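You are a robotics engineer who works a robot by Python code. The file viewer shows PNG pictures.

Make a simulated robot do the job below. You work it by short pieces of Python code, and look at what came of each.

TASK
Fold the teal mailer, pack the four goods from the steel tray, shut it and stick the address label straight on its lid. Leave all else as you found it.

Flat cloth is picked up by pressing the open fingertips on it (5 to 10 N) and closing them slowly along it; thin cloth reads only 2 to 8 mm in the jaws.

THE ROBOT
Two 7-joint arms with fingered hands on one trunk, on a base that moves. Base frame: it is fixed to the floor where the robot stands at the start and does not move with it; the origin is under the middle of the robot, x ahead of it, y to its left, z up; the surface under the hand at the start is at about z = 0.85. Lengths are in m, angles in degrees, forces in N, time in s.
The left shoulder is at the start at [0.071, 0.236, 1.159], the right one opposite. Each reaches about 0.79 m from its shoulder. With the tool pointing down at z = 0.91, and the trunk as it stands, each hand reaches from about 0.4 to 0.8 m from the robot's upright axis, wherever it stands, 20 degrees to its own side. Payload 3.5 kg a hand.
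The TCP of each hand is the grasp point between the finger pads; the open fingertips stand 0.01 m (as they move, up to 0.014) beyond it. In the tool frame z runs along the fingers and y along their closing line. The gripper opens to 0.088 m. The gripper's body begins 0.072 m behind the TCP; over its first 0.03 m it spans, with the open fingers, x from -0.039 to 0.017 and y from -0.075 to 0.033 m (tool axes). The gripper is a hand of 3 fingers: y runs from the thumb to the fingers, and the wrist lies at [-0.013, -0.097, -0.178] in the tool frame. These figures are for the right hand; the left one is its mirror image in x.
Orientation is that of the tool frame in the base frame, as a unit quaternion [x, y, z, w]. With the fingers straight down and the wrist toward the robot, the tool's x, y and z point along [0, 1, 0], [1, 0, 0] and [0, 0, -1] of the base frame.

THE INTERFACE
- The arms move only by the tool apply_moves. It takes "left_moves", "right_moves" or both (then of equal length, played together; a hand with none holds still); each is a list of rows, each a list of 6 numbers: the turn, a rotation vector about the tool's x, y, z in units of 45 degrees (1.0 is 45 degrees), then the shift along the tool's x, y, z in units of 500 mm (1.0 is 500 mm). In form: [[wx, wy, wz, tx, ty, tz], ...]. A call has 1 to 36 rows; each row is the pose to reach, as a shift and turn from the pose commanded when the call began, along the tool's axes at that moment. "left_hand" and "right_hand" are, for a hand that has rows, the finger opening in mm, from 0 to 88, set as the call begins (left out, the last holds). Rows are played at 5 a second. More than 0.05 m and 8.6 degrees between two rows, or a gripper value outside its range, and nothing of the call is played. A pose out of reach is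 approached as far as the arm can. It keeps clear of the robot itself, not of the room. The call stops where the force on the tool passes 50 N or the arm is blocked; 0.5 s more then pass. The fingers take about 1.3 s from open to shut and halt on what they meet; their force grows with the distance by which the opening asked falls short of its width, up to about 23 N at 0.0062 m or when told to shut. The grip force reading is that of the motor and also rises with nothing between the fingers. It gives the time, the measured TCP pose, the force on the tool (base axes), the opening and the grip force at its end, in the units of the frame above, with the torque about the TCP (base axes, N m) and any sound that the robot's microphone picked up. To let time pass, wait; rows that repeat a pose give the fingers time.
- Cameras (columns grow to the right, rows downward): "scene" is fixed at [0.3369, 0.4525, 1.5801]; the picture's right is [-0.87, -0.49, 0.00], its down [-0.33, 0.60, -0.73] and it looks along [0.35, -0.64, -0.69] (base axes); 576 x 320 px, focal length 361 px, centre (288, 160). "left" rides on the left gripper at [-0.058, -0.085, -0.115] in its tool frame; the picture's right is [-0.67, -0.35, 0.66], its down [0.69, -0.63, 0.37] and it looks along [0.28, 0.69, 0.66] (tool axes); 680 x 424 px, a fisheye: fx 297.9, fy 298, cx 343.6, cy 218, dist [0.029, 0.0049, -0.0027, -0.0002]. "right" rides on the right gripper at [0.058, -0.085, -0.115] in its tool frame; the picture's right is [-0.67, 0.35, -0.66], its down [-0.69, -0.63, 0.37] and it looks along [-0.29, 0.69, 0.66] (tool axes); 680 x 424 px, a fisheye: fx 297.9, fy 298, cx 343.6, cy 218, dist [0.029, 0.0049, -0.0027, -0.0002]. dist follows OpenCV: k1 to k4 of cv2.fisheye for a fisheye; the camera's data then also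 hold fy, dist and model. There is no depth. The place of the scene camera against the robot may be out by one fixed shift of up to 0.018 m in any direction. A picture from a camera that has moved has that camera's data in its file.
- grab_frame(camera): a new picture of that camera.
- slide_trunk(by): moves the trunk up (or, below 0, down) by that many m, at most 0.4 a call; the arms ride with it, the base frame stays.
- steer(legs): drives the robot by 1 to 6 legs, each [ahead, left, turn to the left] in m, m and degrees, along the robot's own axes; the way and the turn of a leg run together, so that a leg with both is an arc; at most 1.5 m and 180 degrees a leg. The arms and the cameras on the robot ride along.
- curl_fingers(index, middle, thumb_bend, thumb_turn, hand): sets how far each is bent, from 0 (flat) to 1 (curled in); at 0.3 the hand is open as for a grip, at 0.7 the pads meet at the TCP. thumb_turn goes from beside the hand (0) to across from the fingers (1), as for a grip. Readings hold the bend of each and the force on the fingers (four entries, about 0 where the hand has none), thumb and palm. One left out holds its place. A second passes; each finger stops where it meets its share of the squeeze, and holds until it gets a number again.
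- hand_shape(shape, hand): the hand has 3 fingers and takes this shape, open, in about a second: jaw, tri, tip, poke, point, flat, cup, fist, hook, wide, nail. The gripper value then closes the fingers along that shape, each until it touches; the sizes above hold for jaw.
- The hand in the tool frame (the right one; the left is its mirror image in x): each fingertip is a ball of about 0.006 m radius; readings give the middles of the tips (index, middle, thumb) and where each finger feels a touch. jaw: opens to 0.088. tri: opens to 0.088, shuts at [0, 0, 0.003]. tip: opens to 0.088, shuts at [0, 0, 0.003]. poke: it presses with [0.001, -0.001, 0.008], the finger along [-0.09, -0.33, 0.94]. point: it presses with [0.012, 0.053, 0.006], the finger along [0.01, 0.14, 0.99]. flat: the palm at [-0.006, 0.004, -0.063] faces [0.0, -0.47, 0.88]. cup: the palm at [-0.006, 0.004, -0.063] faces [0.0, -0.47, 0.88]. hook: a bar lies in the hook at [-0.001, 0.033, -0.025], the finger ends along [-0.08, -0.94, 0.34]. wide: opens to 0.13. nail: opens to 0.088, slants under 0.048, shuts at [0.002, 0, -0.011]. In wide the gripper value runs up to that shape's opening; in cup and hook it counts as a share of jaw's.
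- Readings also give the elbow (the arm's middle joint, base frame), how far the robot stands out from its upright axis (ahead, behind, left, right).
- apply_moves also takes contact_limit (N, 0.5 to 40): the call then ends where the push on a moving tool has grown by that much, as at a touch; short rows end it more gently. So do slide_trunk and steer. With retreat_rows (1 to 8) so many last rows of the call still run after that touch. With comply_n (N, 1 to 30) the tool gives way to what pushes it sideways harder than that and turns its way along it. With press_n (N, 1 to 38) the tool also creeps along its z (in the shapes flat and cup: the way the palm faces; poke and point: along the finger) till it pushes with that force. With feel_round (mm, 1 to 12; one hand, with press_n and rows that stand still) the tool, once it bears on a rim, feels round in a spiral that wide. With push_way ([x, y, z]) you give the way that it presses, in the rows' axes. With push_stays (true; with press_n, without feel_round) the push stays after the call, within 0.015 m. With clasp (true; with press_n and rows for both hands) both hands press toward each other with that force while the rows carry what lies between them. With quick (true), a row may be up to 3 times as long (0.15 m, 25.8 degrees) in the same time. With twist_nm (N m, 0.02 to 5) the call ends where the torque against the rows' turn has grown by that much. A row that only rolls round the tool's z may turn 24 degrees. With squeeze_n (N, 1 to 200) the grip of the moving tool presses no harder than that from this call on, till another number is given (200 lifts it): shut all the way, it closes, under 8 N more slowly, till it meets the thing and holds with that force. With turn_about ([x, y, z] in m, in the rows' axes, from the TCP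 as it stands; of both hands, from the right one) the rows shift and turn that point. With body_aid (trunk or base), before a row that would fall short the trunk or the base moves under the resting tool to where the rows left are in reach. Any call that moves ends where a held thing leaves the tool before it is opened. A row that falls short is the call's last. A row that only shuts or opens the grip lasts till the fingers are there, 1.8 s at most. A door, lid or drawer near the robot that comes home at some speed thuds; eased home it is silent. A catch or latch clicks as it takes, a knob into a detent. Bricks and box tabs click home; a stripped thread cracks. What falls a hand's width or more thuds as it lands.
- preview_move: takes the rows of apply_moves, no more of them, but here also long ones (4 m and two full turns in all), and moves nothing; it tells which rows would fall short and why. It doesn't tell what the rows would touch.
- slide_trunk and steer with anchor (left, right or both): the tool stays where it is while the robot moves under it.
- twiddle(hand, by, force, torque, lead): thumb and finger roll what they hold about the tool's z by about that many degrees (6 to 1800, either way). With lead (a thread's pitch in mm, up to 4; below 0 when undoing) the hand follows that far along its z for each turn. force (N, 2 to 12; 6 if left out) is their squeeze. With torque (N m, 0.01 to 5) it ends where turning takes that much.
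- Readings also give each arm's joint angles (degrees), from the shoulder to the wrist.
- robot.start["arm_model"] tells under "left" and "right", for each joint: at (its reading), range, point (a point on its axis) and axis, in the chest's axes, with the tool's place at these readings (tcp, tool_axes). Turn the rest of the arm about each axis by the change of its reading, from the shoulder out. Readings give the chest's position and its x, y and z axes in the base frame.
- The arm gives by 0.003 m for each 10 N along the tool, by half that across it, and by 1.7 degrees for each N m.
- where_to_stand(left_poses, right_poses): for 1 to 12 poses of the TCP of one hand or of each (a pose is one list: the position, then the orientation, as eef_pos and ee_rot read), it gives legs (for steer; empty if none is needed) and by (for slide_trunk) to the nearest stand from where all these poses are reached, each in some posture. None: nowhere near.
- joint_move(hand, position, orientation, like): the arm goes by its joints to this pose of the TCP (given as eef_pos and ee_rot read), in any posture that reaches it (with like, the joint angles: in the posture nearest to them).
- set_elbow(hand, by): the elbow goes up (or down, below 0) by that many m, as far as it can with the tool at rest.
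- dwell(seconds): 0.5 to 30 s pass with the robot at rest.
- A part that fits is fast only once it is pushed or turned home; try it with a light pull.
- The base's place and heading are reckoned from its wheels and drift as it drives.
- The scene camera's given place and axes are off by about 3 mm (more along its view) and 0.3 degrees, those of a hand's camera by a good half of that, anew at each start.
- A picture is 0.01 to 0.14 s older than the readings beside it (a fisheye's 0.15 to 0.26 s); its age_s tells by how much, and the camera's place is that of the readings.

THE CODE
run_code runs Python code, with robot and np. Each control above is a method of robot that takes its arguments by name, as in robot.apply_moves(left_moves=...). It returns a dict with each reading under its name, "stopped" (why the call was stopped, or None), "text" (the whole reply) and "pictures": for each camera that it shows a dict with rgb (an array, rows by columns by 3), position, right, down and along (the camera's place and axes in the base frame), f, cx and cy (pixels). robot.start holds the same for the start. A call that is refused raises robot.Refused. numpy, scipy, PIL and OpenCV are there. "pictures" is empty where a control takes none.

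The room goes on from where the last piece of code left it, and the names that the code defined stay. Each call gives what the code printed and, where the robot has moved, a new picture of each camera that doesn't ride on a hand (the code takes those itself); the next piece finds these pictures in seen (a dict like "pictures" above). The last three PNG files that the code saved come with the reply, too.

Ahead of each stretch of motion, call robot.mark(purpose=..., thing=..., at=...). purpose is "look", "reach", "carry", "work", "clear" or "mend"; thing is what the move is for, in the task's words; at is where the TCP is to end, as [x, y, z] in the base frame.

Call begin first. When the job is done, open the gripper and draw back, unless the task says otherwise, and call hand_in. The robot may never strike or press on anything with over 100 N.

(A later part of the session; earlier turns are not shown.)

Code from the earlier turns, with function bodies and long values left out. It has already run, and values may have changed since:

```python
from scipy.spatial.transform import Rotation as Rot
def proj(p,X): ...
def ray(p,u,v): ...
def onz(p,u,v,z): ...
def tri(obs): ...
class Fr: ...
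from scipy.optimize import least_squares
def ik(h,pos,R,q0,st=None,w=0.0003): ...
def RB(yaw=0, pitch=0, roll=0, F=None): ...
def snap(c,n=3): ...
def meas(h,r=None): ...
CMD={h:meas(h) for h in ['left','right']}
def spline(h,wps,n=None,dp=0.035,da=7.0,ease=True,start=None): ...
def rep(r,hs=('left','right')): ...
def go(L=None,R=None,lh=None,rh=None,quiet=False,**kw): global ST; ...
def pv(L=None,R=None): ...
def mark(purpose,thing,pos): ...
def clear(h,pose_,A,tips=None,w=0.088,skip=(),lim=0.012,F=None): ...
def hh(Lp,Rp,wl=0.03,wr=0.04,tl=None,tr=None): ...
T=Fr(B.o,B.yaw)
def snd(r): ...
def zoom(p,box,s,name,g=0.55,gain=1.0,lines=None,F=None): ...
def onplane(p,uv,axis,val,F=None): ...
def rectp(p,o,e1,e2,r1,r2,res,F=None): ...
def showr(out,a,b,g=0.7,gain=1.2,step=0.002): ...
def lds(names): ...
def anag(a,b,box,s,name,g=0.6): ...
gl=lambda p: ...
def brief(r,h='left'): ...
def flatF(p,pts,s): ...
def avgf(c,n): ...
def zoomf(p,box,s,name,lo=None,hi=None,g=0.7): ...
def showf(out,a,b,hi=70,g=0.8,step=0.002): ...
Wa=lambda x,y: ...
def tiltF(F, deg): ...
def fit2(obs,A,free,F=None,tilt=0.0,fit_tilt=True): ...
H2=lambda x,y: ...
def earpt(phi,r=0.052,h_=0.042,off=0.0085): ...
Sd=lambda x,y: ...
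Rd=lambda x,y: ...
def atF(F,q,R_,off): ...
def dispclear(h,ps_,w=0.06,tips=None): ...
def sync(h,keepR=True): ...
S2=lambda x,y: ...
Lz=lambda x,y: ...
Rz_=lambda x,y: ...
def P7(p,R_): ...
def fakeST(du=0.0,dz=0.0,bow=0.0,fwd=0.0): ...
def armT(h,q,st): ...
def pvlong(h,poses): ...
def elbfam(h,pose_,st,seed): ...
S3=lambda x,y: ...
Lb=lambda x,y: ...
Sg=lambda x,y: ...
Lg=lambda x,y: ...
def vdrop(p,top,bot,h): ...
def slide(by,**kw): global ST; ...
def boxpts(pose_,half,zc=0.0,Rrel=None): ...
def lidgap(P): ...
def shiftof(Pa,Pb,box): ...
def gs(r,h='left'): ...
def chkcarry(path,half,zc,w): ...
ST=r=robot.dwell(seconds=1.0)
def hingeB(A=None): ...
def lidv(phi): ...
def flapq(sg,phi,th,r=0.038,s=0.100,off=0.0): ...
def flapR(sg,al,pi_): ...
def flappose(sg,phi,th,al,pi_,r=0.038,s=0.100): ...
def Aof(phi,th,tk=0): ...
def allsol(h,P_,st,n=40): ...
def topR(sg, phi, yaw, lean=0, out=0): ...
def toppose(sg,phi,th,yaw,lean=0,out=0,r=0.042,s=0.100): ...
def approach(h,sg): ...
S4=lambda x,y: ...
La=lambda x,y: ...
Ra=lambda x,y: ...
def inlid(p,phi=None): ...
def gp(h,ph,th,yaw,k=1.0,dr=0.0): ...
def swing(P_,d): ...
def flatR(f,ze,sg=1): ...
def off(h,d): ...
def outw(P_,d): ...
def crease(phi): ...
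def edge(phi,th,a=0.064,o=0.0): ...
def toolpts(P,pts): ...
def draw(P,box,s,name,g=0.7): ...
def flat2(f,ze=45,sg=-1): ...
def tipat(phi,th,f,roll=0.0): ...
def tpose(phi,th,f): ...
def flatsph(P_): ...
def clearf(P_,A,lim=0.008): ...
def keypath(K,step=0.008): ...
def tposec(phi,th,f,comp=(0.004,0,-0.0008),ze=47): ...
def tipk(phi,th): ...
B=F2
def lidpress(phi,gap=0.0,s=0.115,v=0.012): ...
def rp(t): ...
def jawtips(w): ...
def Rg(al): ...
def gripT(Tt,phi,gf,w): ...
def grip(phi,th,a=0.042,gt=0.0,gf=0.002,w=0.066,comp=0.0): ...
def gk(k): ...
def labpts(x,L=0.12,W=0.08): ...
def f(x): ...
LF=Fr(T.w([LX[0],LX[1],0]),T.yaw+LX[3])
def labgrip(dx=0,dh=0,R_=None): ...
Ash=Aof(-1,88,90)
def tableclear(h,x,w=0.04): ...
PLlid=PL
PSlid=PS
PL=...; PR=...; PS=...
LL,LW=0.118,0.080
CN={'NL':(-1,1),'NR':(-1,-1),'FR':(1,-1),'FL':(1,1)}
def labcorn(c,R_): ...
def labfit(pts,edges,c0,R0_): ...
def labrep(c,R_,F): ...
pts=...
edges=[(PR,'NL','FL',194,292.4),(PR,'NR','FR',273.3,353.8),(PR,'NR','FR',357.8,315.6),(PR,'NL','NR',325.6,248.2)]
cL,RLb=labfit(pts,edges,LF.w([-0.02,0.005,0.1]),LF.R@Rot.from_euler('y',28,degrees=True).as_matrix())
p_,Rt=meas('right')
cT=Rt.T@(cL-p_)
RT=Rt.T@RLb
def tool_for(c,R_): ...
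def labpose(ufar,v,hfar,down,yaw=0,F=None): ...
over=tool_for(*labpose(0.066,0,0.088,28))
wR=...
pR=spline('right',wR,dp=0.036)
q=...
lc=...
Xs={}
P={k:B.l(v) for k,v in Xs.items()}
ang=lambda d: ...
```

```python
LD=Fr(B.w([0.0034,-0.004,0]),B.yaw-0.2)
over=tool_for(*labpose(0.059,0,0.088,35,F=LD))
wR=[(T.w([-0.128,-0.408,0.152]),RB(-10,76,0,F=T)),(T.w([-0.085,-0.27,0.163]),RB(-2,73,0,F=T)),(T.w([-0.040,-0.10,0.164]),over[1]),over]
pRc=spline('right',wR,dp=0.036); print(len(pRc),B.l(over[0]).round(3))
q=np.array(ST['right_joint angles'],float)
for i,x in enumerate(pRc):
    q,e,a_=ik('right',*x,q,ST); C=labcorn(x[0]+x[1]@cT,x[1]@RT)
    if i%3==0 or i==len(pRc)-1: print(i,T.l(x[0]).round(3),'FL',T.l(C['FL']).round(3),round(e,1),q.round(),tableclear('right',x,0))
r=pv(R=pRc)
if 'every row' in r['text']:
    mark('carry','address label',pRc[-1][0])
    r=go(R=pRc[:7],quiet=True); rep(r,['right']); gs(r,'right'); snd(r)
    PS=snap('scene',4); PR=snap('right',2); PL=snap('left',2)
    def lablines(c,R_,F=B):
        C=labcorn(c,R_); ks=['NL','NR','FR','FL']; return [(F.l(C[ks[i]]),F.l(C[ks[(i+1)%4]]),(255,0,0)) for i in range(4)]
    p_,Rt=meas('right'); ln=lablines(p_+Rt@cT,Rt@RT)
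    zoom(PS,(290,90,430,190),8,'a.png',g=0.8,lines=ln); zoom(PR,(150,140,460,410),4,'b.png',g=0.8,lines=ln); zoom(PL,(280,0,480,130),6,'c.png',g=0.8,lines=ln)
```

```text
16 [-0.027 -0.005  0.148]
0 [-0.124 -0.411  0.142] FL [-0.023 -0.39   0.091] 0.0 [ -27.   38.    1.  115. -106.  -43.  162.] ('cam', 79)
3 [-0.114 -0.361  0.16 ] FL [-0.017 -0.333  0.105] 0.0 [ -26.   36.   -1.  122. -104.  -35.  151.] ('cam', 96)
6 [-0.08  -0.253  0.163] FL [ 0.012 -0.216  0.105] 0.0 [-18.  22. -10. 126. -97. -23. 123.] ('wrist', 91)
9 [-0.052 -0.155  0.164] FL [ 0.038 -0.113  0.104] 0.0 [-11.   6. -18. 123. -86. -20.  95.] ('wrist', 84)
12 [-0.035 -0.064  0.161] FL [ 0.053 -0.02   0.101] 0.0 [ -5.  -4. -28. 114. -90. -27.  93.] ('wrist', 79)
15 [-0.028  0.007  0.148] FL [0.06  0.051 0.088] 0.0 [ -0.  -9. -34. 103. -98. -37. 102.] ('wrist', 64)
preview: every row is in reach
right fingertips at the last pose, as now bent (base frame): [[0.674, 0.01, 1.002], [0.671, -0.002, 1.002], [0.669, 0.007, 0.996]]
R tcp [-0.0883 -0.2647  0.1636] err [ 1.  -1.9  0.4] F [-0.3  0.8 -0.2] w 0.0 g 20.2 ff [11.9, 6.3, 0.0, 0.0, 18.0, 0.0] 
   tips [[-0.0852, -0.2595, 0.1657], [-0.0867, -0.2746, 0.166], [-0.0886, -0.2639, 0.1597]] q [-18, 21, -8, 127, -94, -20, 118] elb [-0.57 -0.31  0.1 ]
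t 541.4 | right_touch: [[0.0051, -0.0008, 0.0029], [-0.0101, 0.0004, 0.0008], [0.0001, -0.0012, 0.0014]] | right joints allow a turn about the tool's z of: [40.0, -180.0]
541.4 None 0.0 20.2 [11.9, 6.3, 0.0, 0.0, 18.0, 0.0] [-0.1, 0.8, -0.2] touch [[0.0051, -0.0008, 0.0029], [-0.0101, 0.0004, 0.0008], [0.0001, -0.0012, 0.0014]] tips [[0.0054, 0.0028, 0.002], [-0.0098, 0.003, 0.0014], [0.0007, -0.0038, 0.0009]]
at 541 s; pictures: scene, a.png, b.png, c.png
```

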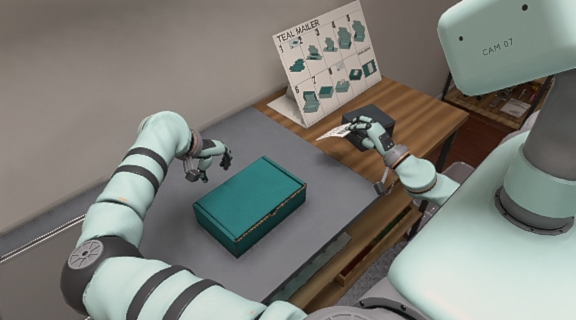

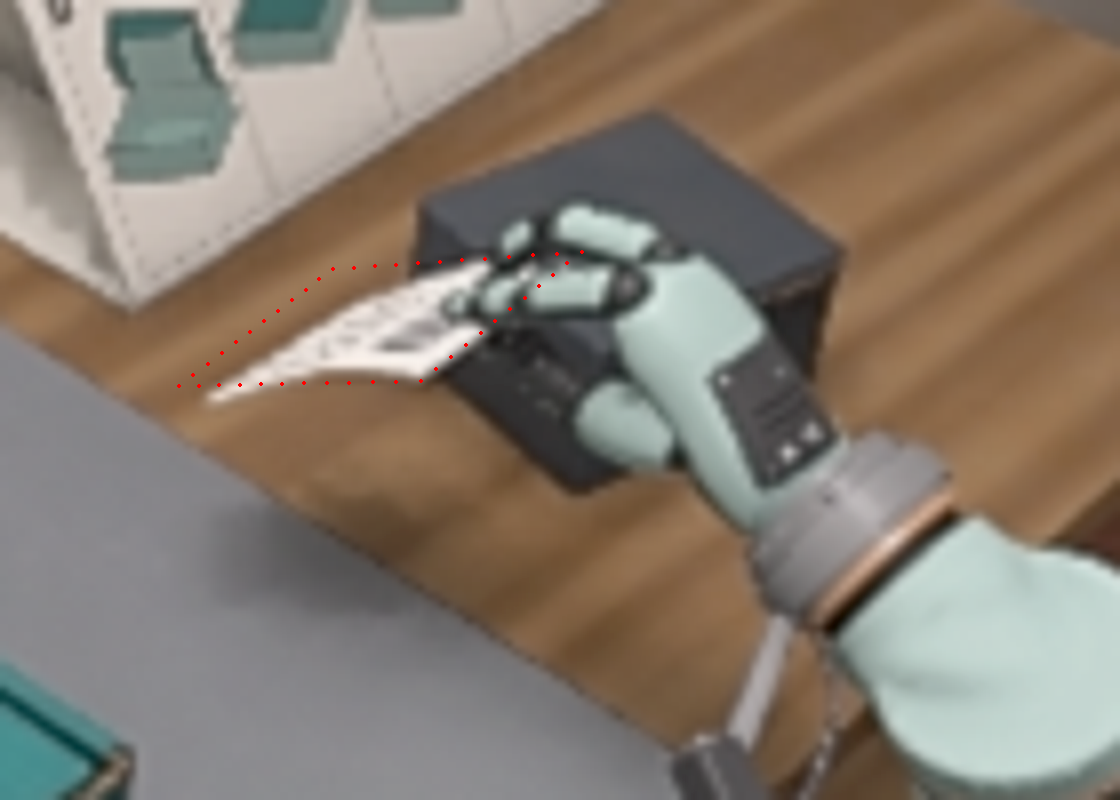

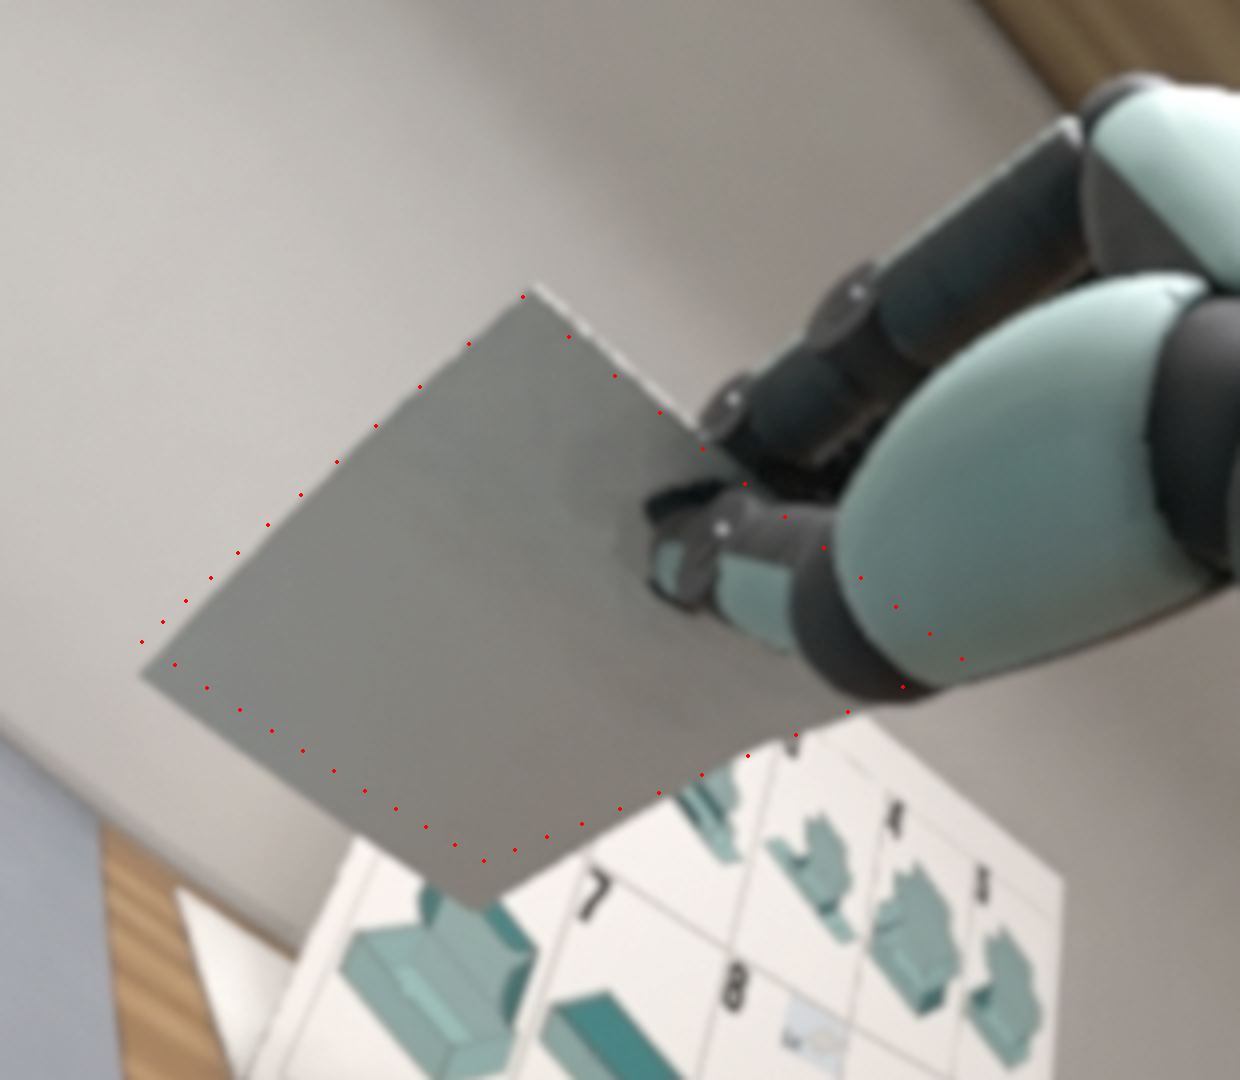

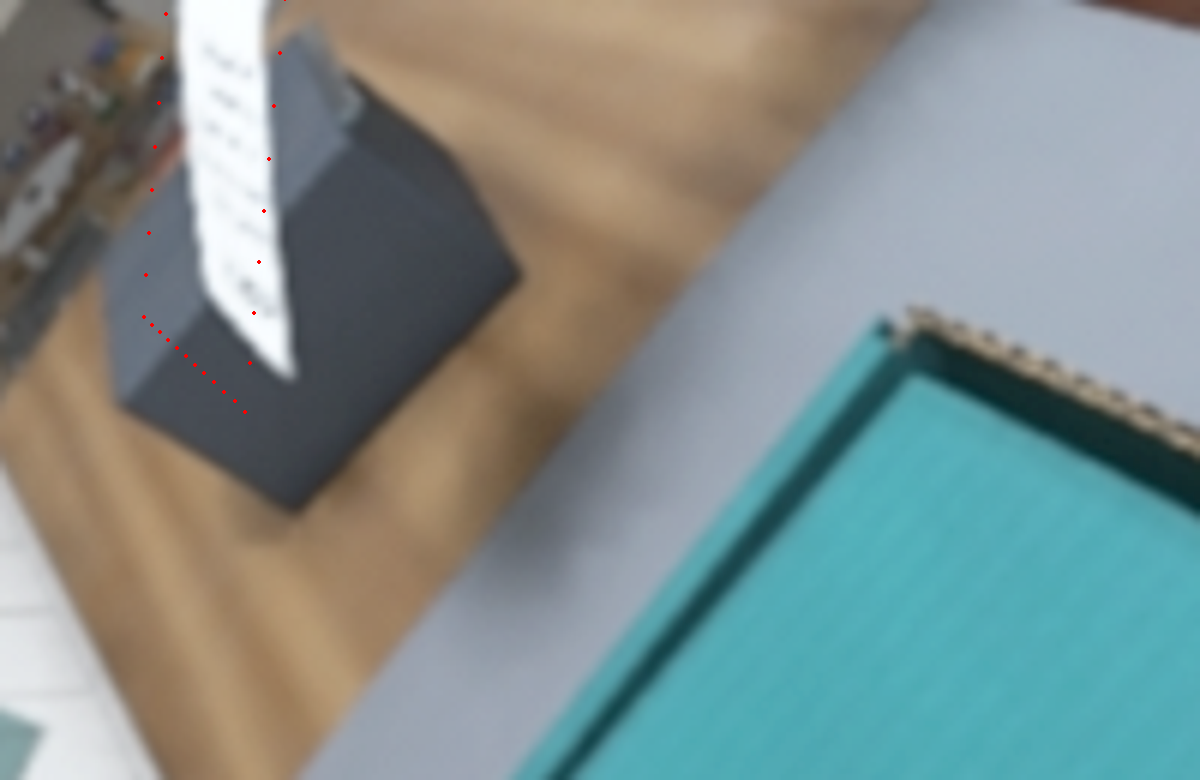

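```python
def labshape(p0_,R_,kap,n=13):
    # p0_: centre of near edge, R_: frame there (x along label); bend starts 20 mm in, kap degrees in all
    ss=np.linspace(0,LL,60); a=np.radians(kap)*np.clip((ss-0.02)/(LL-0.02),0,1); d=np.stack([np.cos(a),0*a,-np.sin(a)],1)
    C=np.r_[[[0,0,0]],np.cumsum((d[1:]+d[:-1])/2*(ss[1]-ss[0]),0)]; C=C[np.linspace(0,59,n).round().astype(int)]
    return p0_+(C+[0,LW/2,0])@R_.T,p0_+(C-[0,LW/2,0])@R_.T
def labc2(p0_,R_,kap):
    Lft,Rgt=labshape(p0_,R_,kap); return {'NL':Lft[0],'NR':Rgt[0],'FL':Lft[-1],'FR':Rgt[-1],'MR':Rgt[3],'ML':Lft[3]}
def labfit2(pts,edges,p0_,R0_,k0=15):
    def mk(x): return p0_+x[:3]/1000,Rot.from_rotvec(np.radians(x[3:6])).as_matrix()@R0_,x[6]
    def f(x):
        C=labc2(*mk(x)); res=[]
        for P,k,u,v in pts: res+=list((proj(P,C[k])+0.5-[u,v]))
        for P,k1,k2,u,v in edges:
            d=ray(P,u-0.5,v-0.5); n=np.cross(C[k1]-P['position'],C[k2]-P['position']); res.append(d@n/np.linalg.norm(n)*P['f'])
        return np.array(res)
    s=least_squares(f,np.r_[np.zeros(6),k0],loss='soft_l1'); print('res px',s.fun.round(1)); return mk(s.x)
def labrep2(p0_,R_,kap,F):
    e=Rot.from_matrix(F.R.T@R_).as_euler('ZXY',degrees=True); print('yaw,roll,down',e.round(1),'bend',round(kap,1),{k:F.l(v).round(4).tolist() for k,v in labc2(p0_,R_,kap).items() if k[0]!='M'})
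    p_,Rt=meas('right'); print('in tool: near edge',(Rt.T@(p0_-p_)).round(4),'width axis',(Rt.T@R_[:,1]).round(3),'x axis',(Rt.T@R_[:,0]).round(3))
pts=[(PR,'NL',283.3,211.5),(PR,'FL',184.5,308.8),(PR,'FR',269,368),(PS,'FL',315.4,140.4),(PS,'NL',342.5,137.6),(PL,'FL',329,63.7),(PL,'FR',314.2,48.3)]
edges=[(PR,'NR','MR',366.3,318.8),(PR,'NL','NR',325,248)]
p_,Rt=meas('right'); c_=p_+Rt@cT; R_=Rt@RT
lab=labfit2(pts,edges,c_-R_[:,0]*LL/2,R_); labrep2(*lab,LD)
def lablines2(lab,F=B):
    Lft,Rgt=labshape(*lab,n=5); P=[F.l(x) for x in list(Lft)+list(Rgt[::-1])]; return [(P[i],P[(i+1)%len(P)],(255,0,0)) for i in range(len(P))]
ln=lablines2(lab); zoom(PS,(290,90,430,190),8,'a.png',g=0.8,lines=ln); zoom(PR,(150,140,460,410),4,'b.png',g=0.8,lines=ln); zoom(PL,(280,0,480,130),6,'c.png',g=0.8,lines=ln);
```

```text
res px [ 0.3 -0.2 -1.7 -0.5  2.1  1.3 -0.3  0.8  1.   0.4 -0.6  0.4 -0.7  0.3
 -0.2 -0.4]
yaw,roll,down [-3.8 -1.7 22.3] bend 34.6 {'NL': [-0.1006, -0.2191, 0.1686], 'NR': [-0.1059, -0.2988, 0.171], 'FL': [-0.0081, -0.2273, 0.0995], 'FR': [-0.0134, -0.3071, 0.1019]}
in tool: near edge [ 0.0013  0.0019 -0.0139] width axis [ 0.999 -0.033  0.014] x axis [-0.017 -0.07   0.997]
at 541 s; pictures: a.png, b.png, c.png
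```

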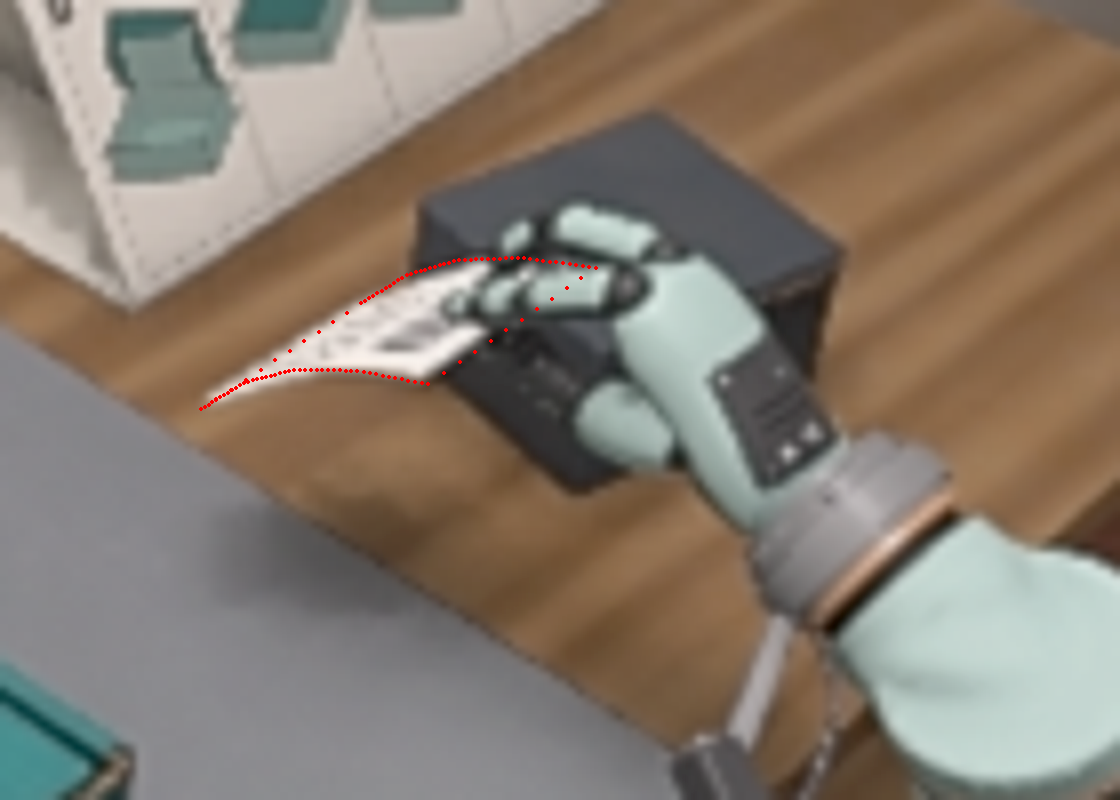

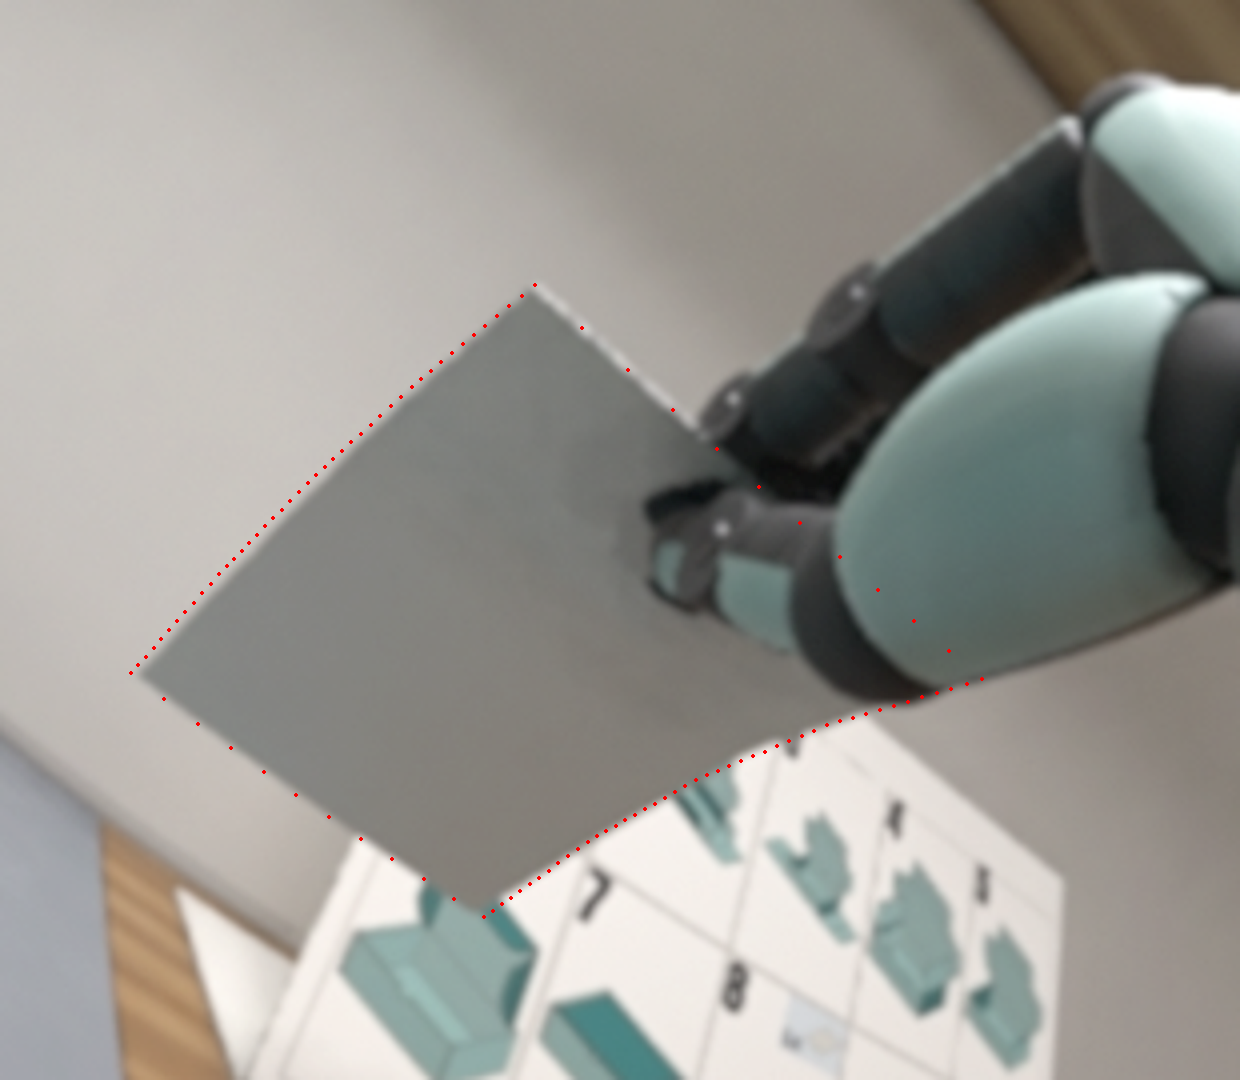

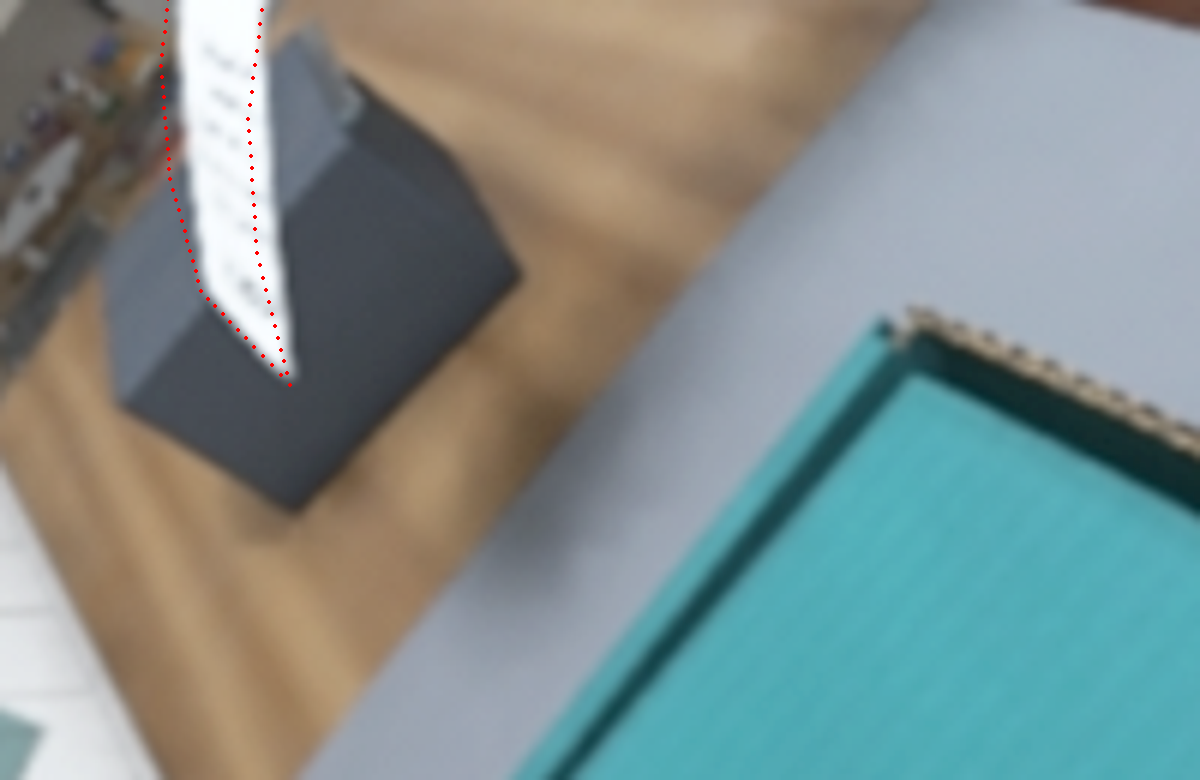

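```python
def intool(lab):
    p_,Rt=meas('right'); C=labc2(*lab); return Rt.T@((C['FL']+C['FR'])/2-p_),Rt.T@lab[1][:,1]
fT,wT=intool(lab); print(fT.round(4),wT.round(3))
def handR(pitch):
    R0_=RB(0,pitch,0,F=LD); w=R0_@wT; ax=np.cross(w,LD.R[:,1]); return Rot.from_rotvec(ax/np.linalg.norm(ax)*np.arcsin(np.linalg.norm(ax))).as_matrix()@R0_
def farat(u,v,h,pitch): R_=handR(pitch); return (LD.w([u,v,h])-R_@fT,R_)
over=farat(0.058,0,0.088,72); print(LD.l(over[0]).round(4))
pR=spline('right',[(T.w([-0.042,-0.10,0.163]),over[1]),over],dp=0.034)
q=np.array(ST['right_joint angles'],float)
for i,x in enumerate(pR):
    q,e,a_=ik('right',*x,q,ST); print(i,LD.l(x[0]).round(3),'far',LD.l(x[0]+x[1]@fT).round(3),round(e,1),q.round(),tableclear('right',x,0),hh(CMD['left'],x,0.044,0.0)[0])
r=pv(R=pR)
if 'every row' in r['text']:
    mark('carry','address label',pR[-1][0])
    p_,Rt=meas('right'); labT=(Rt.T@(lab[0]-p_),Rt.T@lab[1],lab[2])
    r=go(R=pR,quiet=True); rep(r,['right']); gs(r,'right'); snd(r)
    PS=snap('scene',6); PR=snap('right',3); PL=snap('left',3)
    p_,Rt=meas('right'); lab=(p_+Rt@labT[0],Rt@labT[1],labT[2]); ln=lablines2(lab)
    zoom(PS,(190,140,330,250),8,'a.png',g=0.8,lines=ln); zoom(PR,(100,140,460,424),3.5,'b.png',g=0.8,lines=ln); zoom(PL,(300,0,680,400),3.2,'c.png',g=0.8,lines=ln)
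```

```text
[-0.0015 -0.0345  0.096 ] [ 0.999 -0.033  0.014]
[-0.0226 -0.001   0.1505]
0 [-0.086 -0.242  0.163] far [-0.005 -0.248  0.101] 0.0 [-16.  20. -11. 125. -96. -22. 119.] ('wrist', 88) 263
1 [-0.08  -0.221  0.163] far [ 0.001 -0.226  0.101] 0.0 [-15.  17. -13. 125. -95. -21. 115.] ('wrist', 85) 241
2 [-0.073 -0.197  0.163] far [ 0.008 -0.201  0.101] 0.0 [-13.  13. -15. 124. -95. -21. 110.] ('wrist', 82) 217
3 [-0.066 -0.171  0.163] far [ 0.015 -0.173  0.101] 0.0 [-11.  10. -18. 123. -94. -20. 106.] ('wrist', 79) 191
4 [-0.058 -0.144  0.163] far [ 0.023 -0.145  0.101] 0.0 [-10.   7. -20. 121. -94. -21. 103.] ('wrist', 76) 164
5 [-0.051 -0.117  0.163] far [ 0.03  -0.116  0.101] 0.0 [ -8.   4. -23. 119. -95. -22. 101.] ('wrist', 74) 137
6 [-0.044 -0.089  0.162] far [ 0.037 -0.088  0.1  ] 0.0 [ -6.   1. -26. 116. -96. -24. 101.] ('wrist', 71) 112
7 [-0.037 -0.064  0.16 ] far [ 0.044 -0.062  0.098] 0.0 [ -4.  -2. -28. 112. -98. -26. 102.] ('wrist', 67) 89
8 [-0.031 -0.04   0.157] far [ 0.049 -0.039  0.094] 0.0 [  -2.   -4.  -30.  109. -100.  -29.  103.] ('wrist', 63) 71
9 [-0.027 -0.018  0.153] far [ 0.054 -0.017  0.091] 0.0 [   0.   -6.  -32.  105. -102.  -32.  105.] ('wrist', 58) 58
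10 [-0.023 -0.001  0.15 ] far [0.058 0.    0.088] 0.0 [   2.   -7.  -33.  102. -103.  -35.  107.] ('wrist', 54) 52
preview: every row is in reach
right fingertips at the last pose, as now bent (base frame): [[0.681, 0.009, 1.004], [0.677, -0.006, 1.005], [0.676, 0.005, 0.999]]
R tcp [-0.02   -0.0033  0.152 ] err [-0.8  1.6  1.5] F [0.4 0.5 0. ] w 0.0 g 19.6 ff [12.6, 5.7, 0.1, 0.0, 18.8, 0.0] 
   tips [[-0.0172, 0.002, 0.1542], [-0.0177, -0.0132, 0.154], [-0.021, -0.0027, 0.147]] q [12, 6, -45, 103, -77, -55, 104] elb [-0.41 -0.23  0.07]
t 544.2 | right_touch: [[0.0051, -0.0019, 0.0017], [-0.0116, -0.0007, 0.0014], [-0.0001, -0.0019, 0.0022]] | right joints allow a turn about the tool's z of: [20.0, -240.0]
544.2 None 0.0 19.6 [12.6, 5.7, 0.1, 0.0, 18.8, 0.0] [0.5, 0.4, 0.0] touch [[0.0051, -0.0019, 0.0017], [-0.0116, -0.0007, 0.0014], [-0.0001, -0.0019, 0.0022]] tips [[0.0054, 0.0028, 0.002], [-0.0098, 0.003, 0.0014], [0.0005, -0.0051, 0.0007]]
at 544 s; pictures: scene, a.png, b.png, c.png
```

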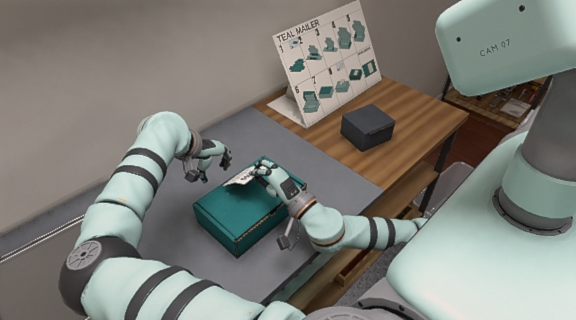

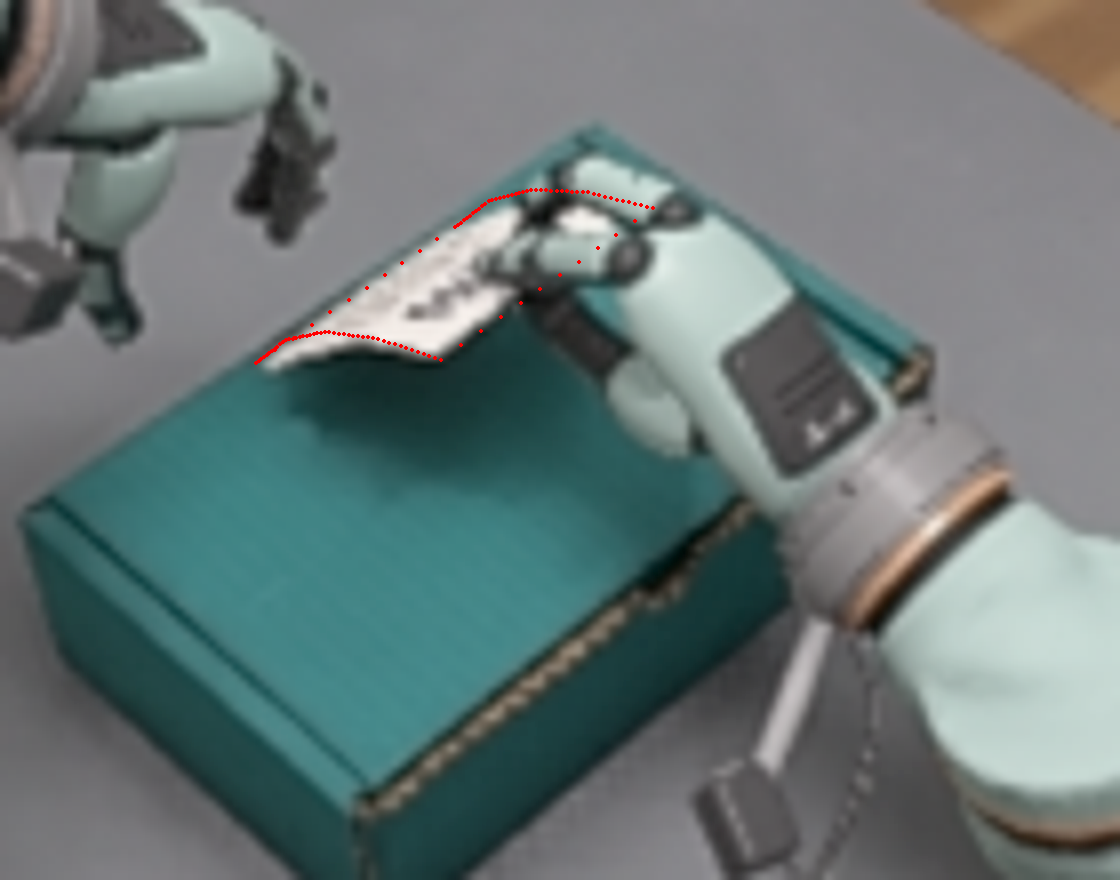

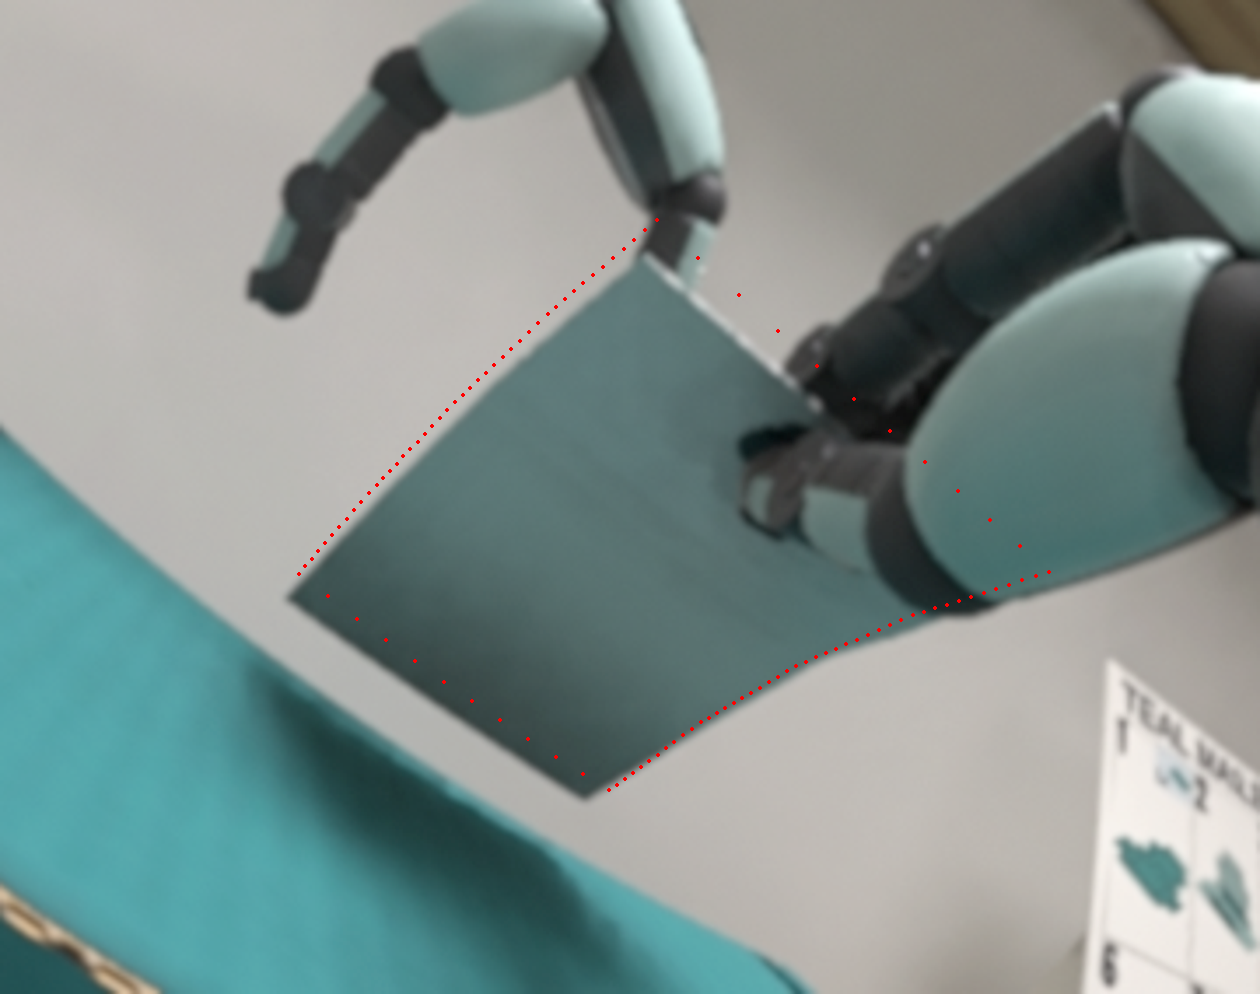

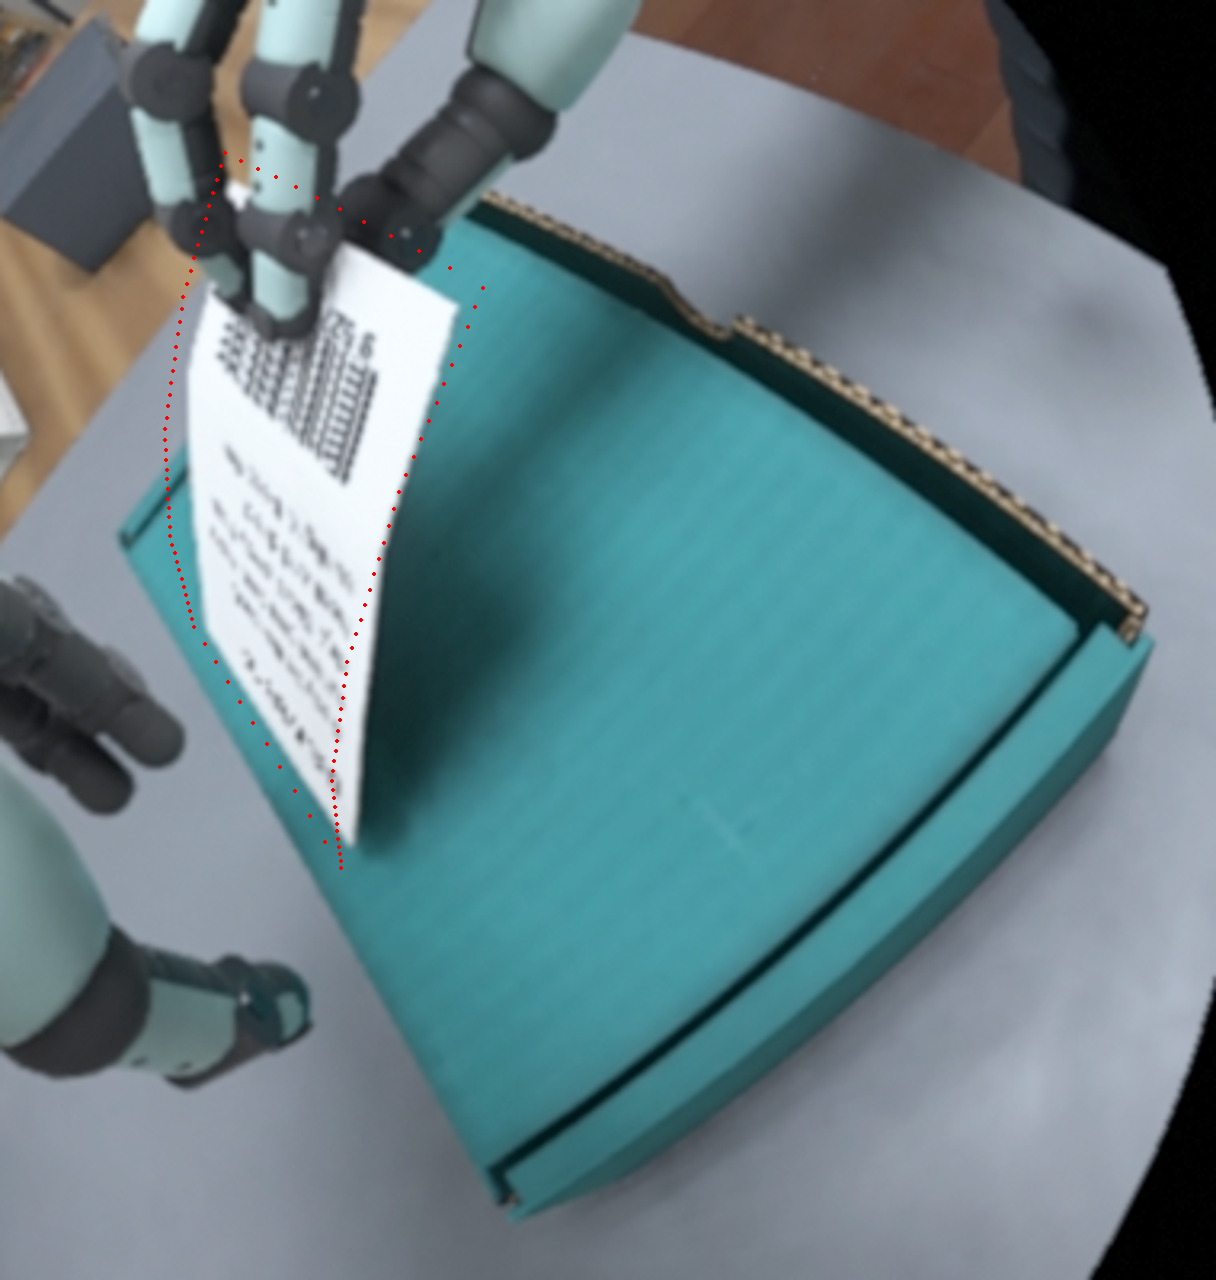

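```python
o={'FL':[(PR,181.7,310.9),(PL,410.9,265),(PS,222.9,186)],'FR':[(PR,266.9,368.6),(PL,365.6,197.5)],'NL':[(PR,284.3,212.9),(PL,443.8,96.3),(PS,245.4,185)]}
XX={}
for k,v in o.items():
    X,e=tri([(P,u-0.5,w-0.5) for P,u,w in v[:2]]); XX[k]=X; print(k,LD.l(X).round(4),np.round(e,4),'with scene',LD.l(tri([(P,u-0.5,w-0.5) for P,u,w in v])[0]).round(4))
d=LD.l(XX['FL'])-LD.l(XX['FR']); print('far edge',d.round(4),'yaw',np.degrees(np.arctan2(-d[0],d[1])).round(2),'roll',np.degrees(np.arctan2(d[2],d[1])).round(2),'left edge',(LD.l(XX['FL'])-LD.l(XX['NL'])).round(4),np.linalg.norm(XX['FL']-XX['NL']).round(4))
for k,(u,v,hz) in {'FLt':(636.9,196.9,0.0655),'BR':(339.7,170.3,0.070),'BL':(453.1,366.3,0.070)}.items(): print(k,LD.l(onz(PL,u-0.5,v-0.5,0.852+hz)).round(4))
def toolfromcam(P,h='right'):
    C=np.stack([P['right'],P['down'],P['along']],1); Ct=np.array([[-0.67,0.35,-0.66],[-0.69,-0.63,0.37],[-0.29,0.69,0.66]]).T
    return C,Ct
print('cam now vs from reading',LD.l(PR['position']).round(4),LD.l(meas('right')[0]+meas('right')[1]@np.array([0.058,-0.085,-0.115])).round(4),'from cmd',LD.l(CMD['right'][0]+CMD['right'][1]@np.array([0.058,-0.085,-0.115])).round(4))
pts=[(P,k,u,v) for k,vv in o.items() for P,u,v in vv]+[(PL,'NR',371.3,56.3)]
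LL,LW=0.117,0.079
lab=labfit2(pts,[],lab[0],lab[1],lab[2]); labrep2(*lab,LD)
```

```text
FL [0.0529 0.0398 0.0841] [0.0016 0.0016] with scene [0.0541 0.0398 0.0844]
FR [ 0.0551 -0.0351  0.0844] [0.0011 0.0011] with scene [ 0.0551 -0.0351  0.0844]
NL [-0.0323  0.0389  0.1557] [0.0007 0.0007] with scene [-0.0331  0.0389  0.1551]
far edge [-0.0022  0.0749 -0.0003] yaw 1.72 roll -0.24 left edge [ 0.0852  0.0009 -0.0717] 0.1113
FLt [-0.0723  0.1029  0.0655]
BR [ 0.0701 -0.1091  0.07  ]
BL [0.0701 0.1046 0.07  ]
cam now vs from reading [-0.1597  0.0585  0.1095] [-0.16    0.0594  0.1109] from cmd [-0.1584  0.0581  0.1073]
res px [ 0.8 -1.2  0.3  5.4 -0.1  0.7  2.9  3.3  0.4  0.3  1.7  0.1  2.1  1.
 -0.2 -0.6 -1.1 -0.2]
yaw,roll,down [ 0.6  1.  20.4] bend 45.1 {'NL': [-0.0328, 0.0388, 0.1554], 'NR': [-0.032, -0.0402, 0.154], 'FL': [0.0551, 0.041, 0.084], 'FR': [0.0559, -0.038, 0.0826]}
in tool: near edge [-0.0011 -0.0003 -0.0094] width axis [ 1.    -0.019  0.001] x axis [-0.001 -0.028  1.   ]
at 544 s; pictures: none, as the robot has not moved
```

```python
p0,R0c=CMD['right']; far0=LD.w([0.054,0.0015,0.084]); pin0=p0+R0c@np.array([0,0,0.002]); print(LD.l(pin0).round(4))
Qz=Rot.from_rotvec(np.radians(-1.0)*np.array([0,0,1.])).as_matrix()
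far1=LD.w([0.0565,-0.001,0.0695]); pin1=far1+Qz@(pin0-far0); print(LD.l(pin1).round(4)); d1=LD.l(pin1)-LD.l(far1)
def pinpose(pin,dp):
    R_=Rot.from_rotvec(np.radians(dp)*LD.R[:,1]).as_matrix()@Qz@R0c; return (pin-R_@np.array([0,0,0.002]),R_)
vv=LD.l(pin1)[1]
wR=[pinpose(pin1+[0,0,0.007],0),pinpose(pin1,0),pinpose(LD.w([0.0565-0.0895,vv,0.0695+0.053]),1),pinpose(LD.w([0.0565-0.097,vv,0.0695+0.038]),2.5),pinpose(LD.w([0.0565-0.1012,vv,0.0695+0.0235]),4)]
pR=spline('right',wR,dp=0.008); print(len(pR))
q=np.array(ST['right_joint angles'],float)
for i,x in enumerate(pR):
    q,e,a_=ik('right',*x,q,ST)
    if i%3==0 or i==len(pR)-1: print(i,LD.l(x[0]).round(4),clear('right',x,Aof(-1.8,88,90),w=0.0,lim=0.012),round(e,1),q.round(),tableclear('right',x,0),armT('right',q,ST)[1])
r=pv(R=pR)
if 'every row' in r['text']:
    mark('carry','address label',pR[-1][0])
    r=go(R=pR,quiet=True); rep(r,['right']); gs(r,'right'); snd(r)
    PS=snap('scene',6); PR=snap('right',3); PL=snap('left',3)
    zoom(PS,(190,140,330,260),8,'a.png',g=0.8); zoom(PR,(100,140,460,424),3.5,'b.png',g=0.8); zoom(PL,(300,0,680,400),3.2,'c.png',g=0.8)
```

```text
[-0.0207 -0.001   0.1499]
[-0.0182 -0.0022  0.1354]
11
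0 [-0.0207 -0.0019  0.1464] {} 0.0 [ 12.   6. -45. 101. -79. -56. 108.] ('wrist', 50) [-0.402 -0.229  0.076]
3 [-0.0241 -0.0022  0.1307] {} 0.0 [ 12.   6. -46.  99. -81. -58. 111.] ('wrist', 37) [-0.406 -0.229  0.075]
6 [-0.0394 -0.0022  0.1153] {} 0.0 [  9.   7. -47. 100. -82. -59. 112.] ('wrist', 35) [-0.42  -0.232  0.073]
9 [-0.0456 -0.0022  0.0981] {} 0.0 [  8.   7. -48.  98. -82. -59. 113.] ('wrist', 29) [-0.427 -0.232  0.072]
10 [-0.0466 -0.0022  0.0937] {'front/thb': 10, 'lid/thb': 10, 'tuck/thb': 11} 0.0 [  8.   7. -48.  98. -82. -59. 113.] ('wrist', 28) [-0.428 -0.232  0.071]
preview: every row is in reach
right fingertips at the last pose, as now bent (base frame): [[0.657, 0.013, 0.947], [0.653, -0.001, 0.948], [0.652, 0.01, 0.941]]
R tcp [-0.0441 -0.006   0.0928] err [-0.9 -0.  -0.9] F [-1.  -0.4  0.1] w 0.0 g 19.5 ff [12.2, 5.8, 0.0, 0.0, 17.9, 0.0] 
   tips [[-0.0412, -0.0004, 0.0928], [-0.0399, -0.013, 0.0938], [-0.0444, -0.0061, 0.0868]] q [7, 6, -48, 99, -82, -58, 112] elb [-0.44 -0.23  0.07]
t 546.7 | right_touch: [[0.005, -0.0026, 0.0027], [-0.0074, -0.0002, 0.0023], [-0.0001, -0.0029, 0.0021]] | right joints allow a turn about the tool's z of: [30.0, -250.0]
546.7 None 0.0 19.5 [12.2, 5.8, 0.0, 0.0, 17.9, 0.0] [-1.1, -0.1, 0.1] touch [[0.005, -0.0026, 0.0027], [-0.0074, -0.0002, 0.0023], [-0.0001, -0.0029, 0.0021]] tips [[0.0057, 0.0009, 0.0027], [-0.0069, 0.0028, 0.0035], [-0.0003, -0.0057, 0.002]]
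at 547 s; pictures: scene, a.png, b.png, c.png
```

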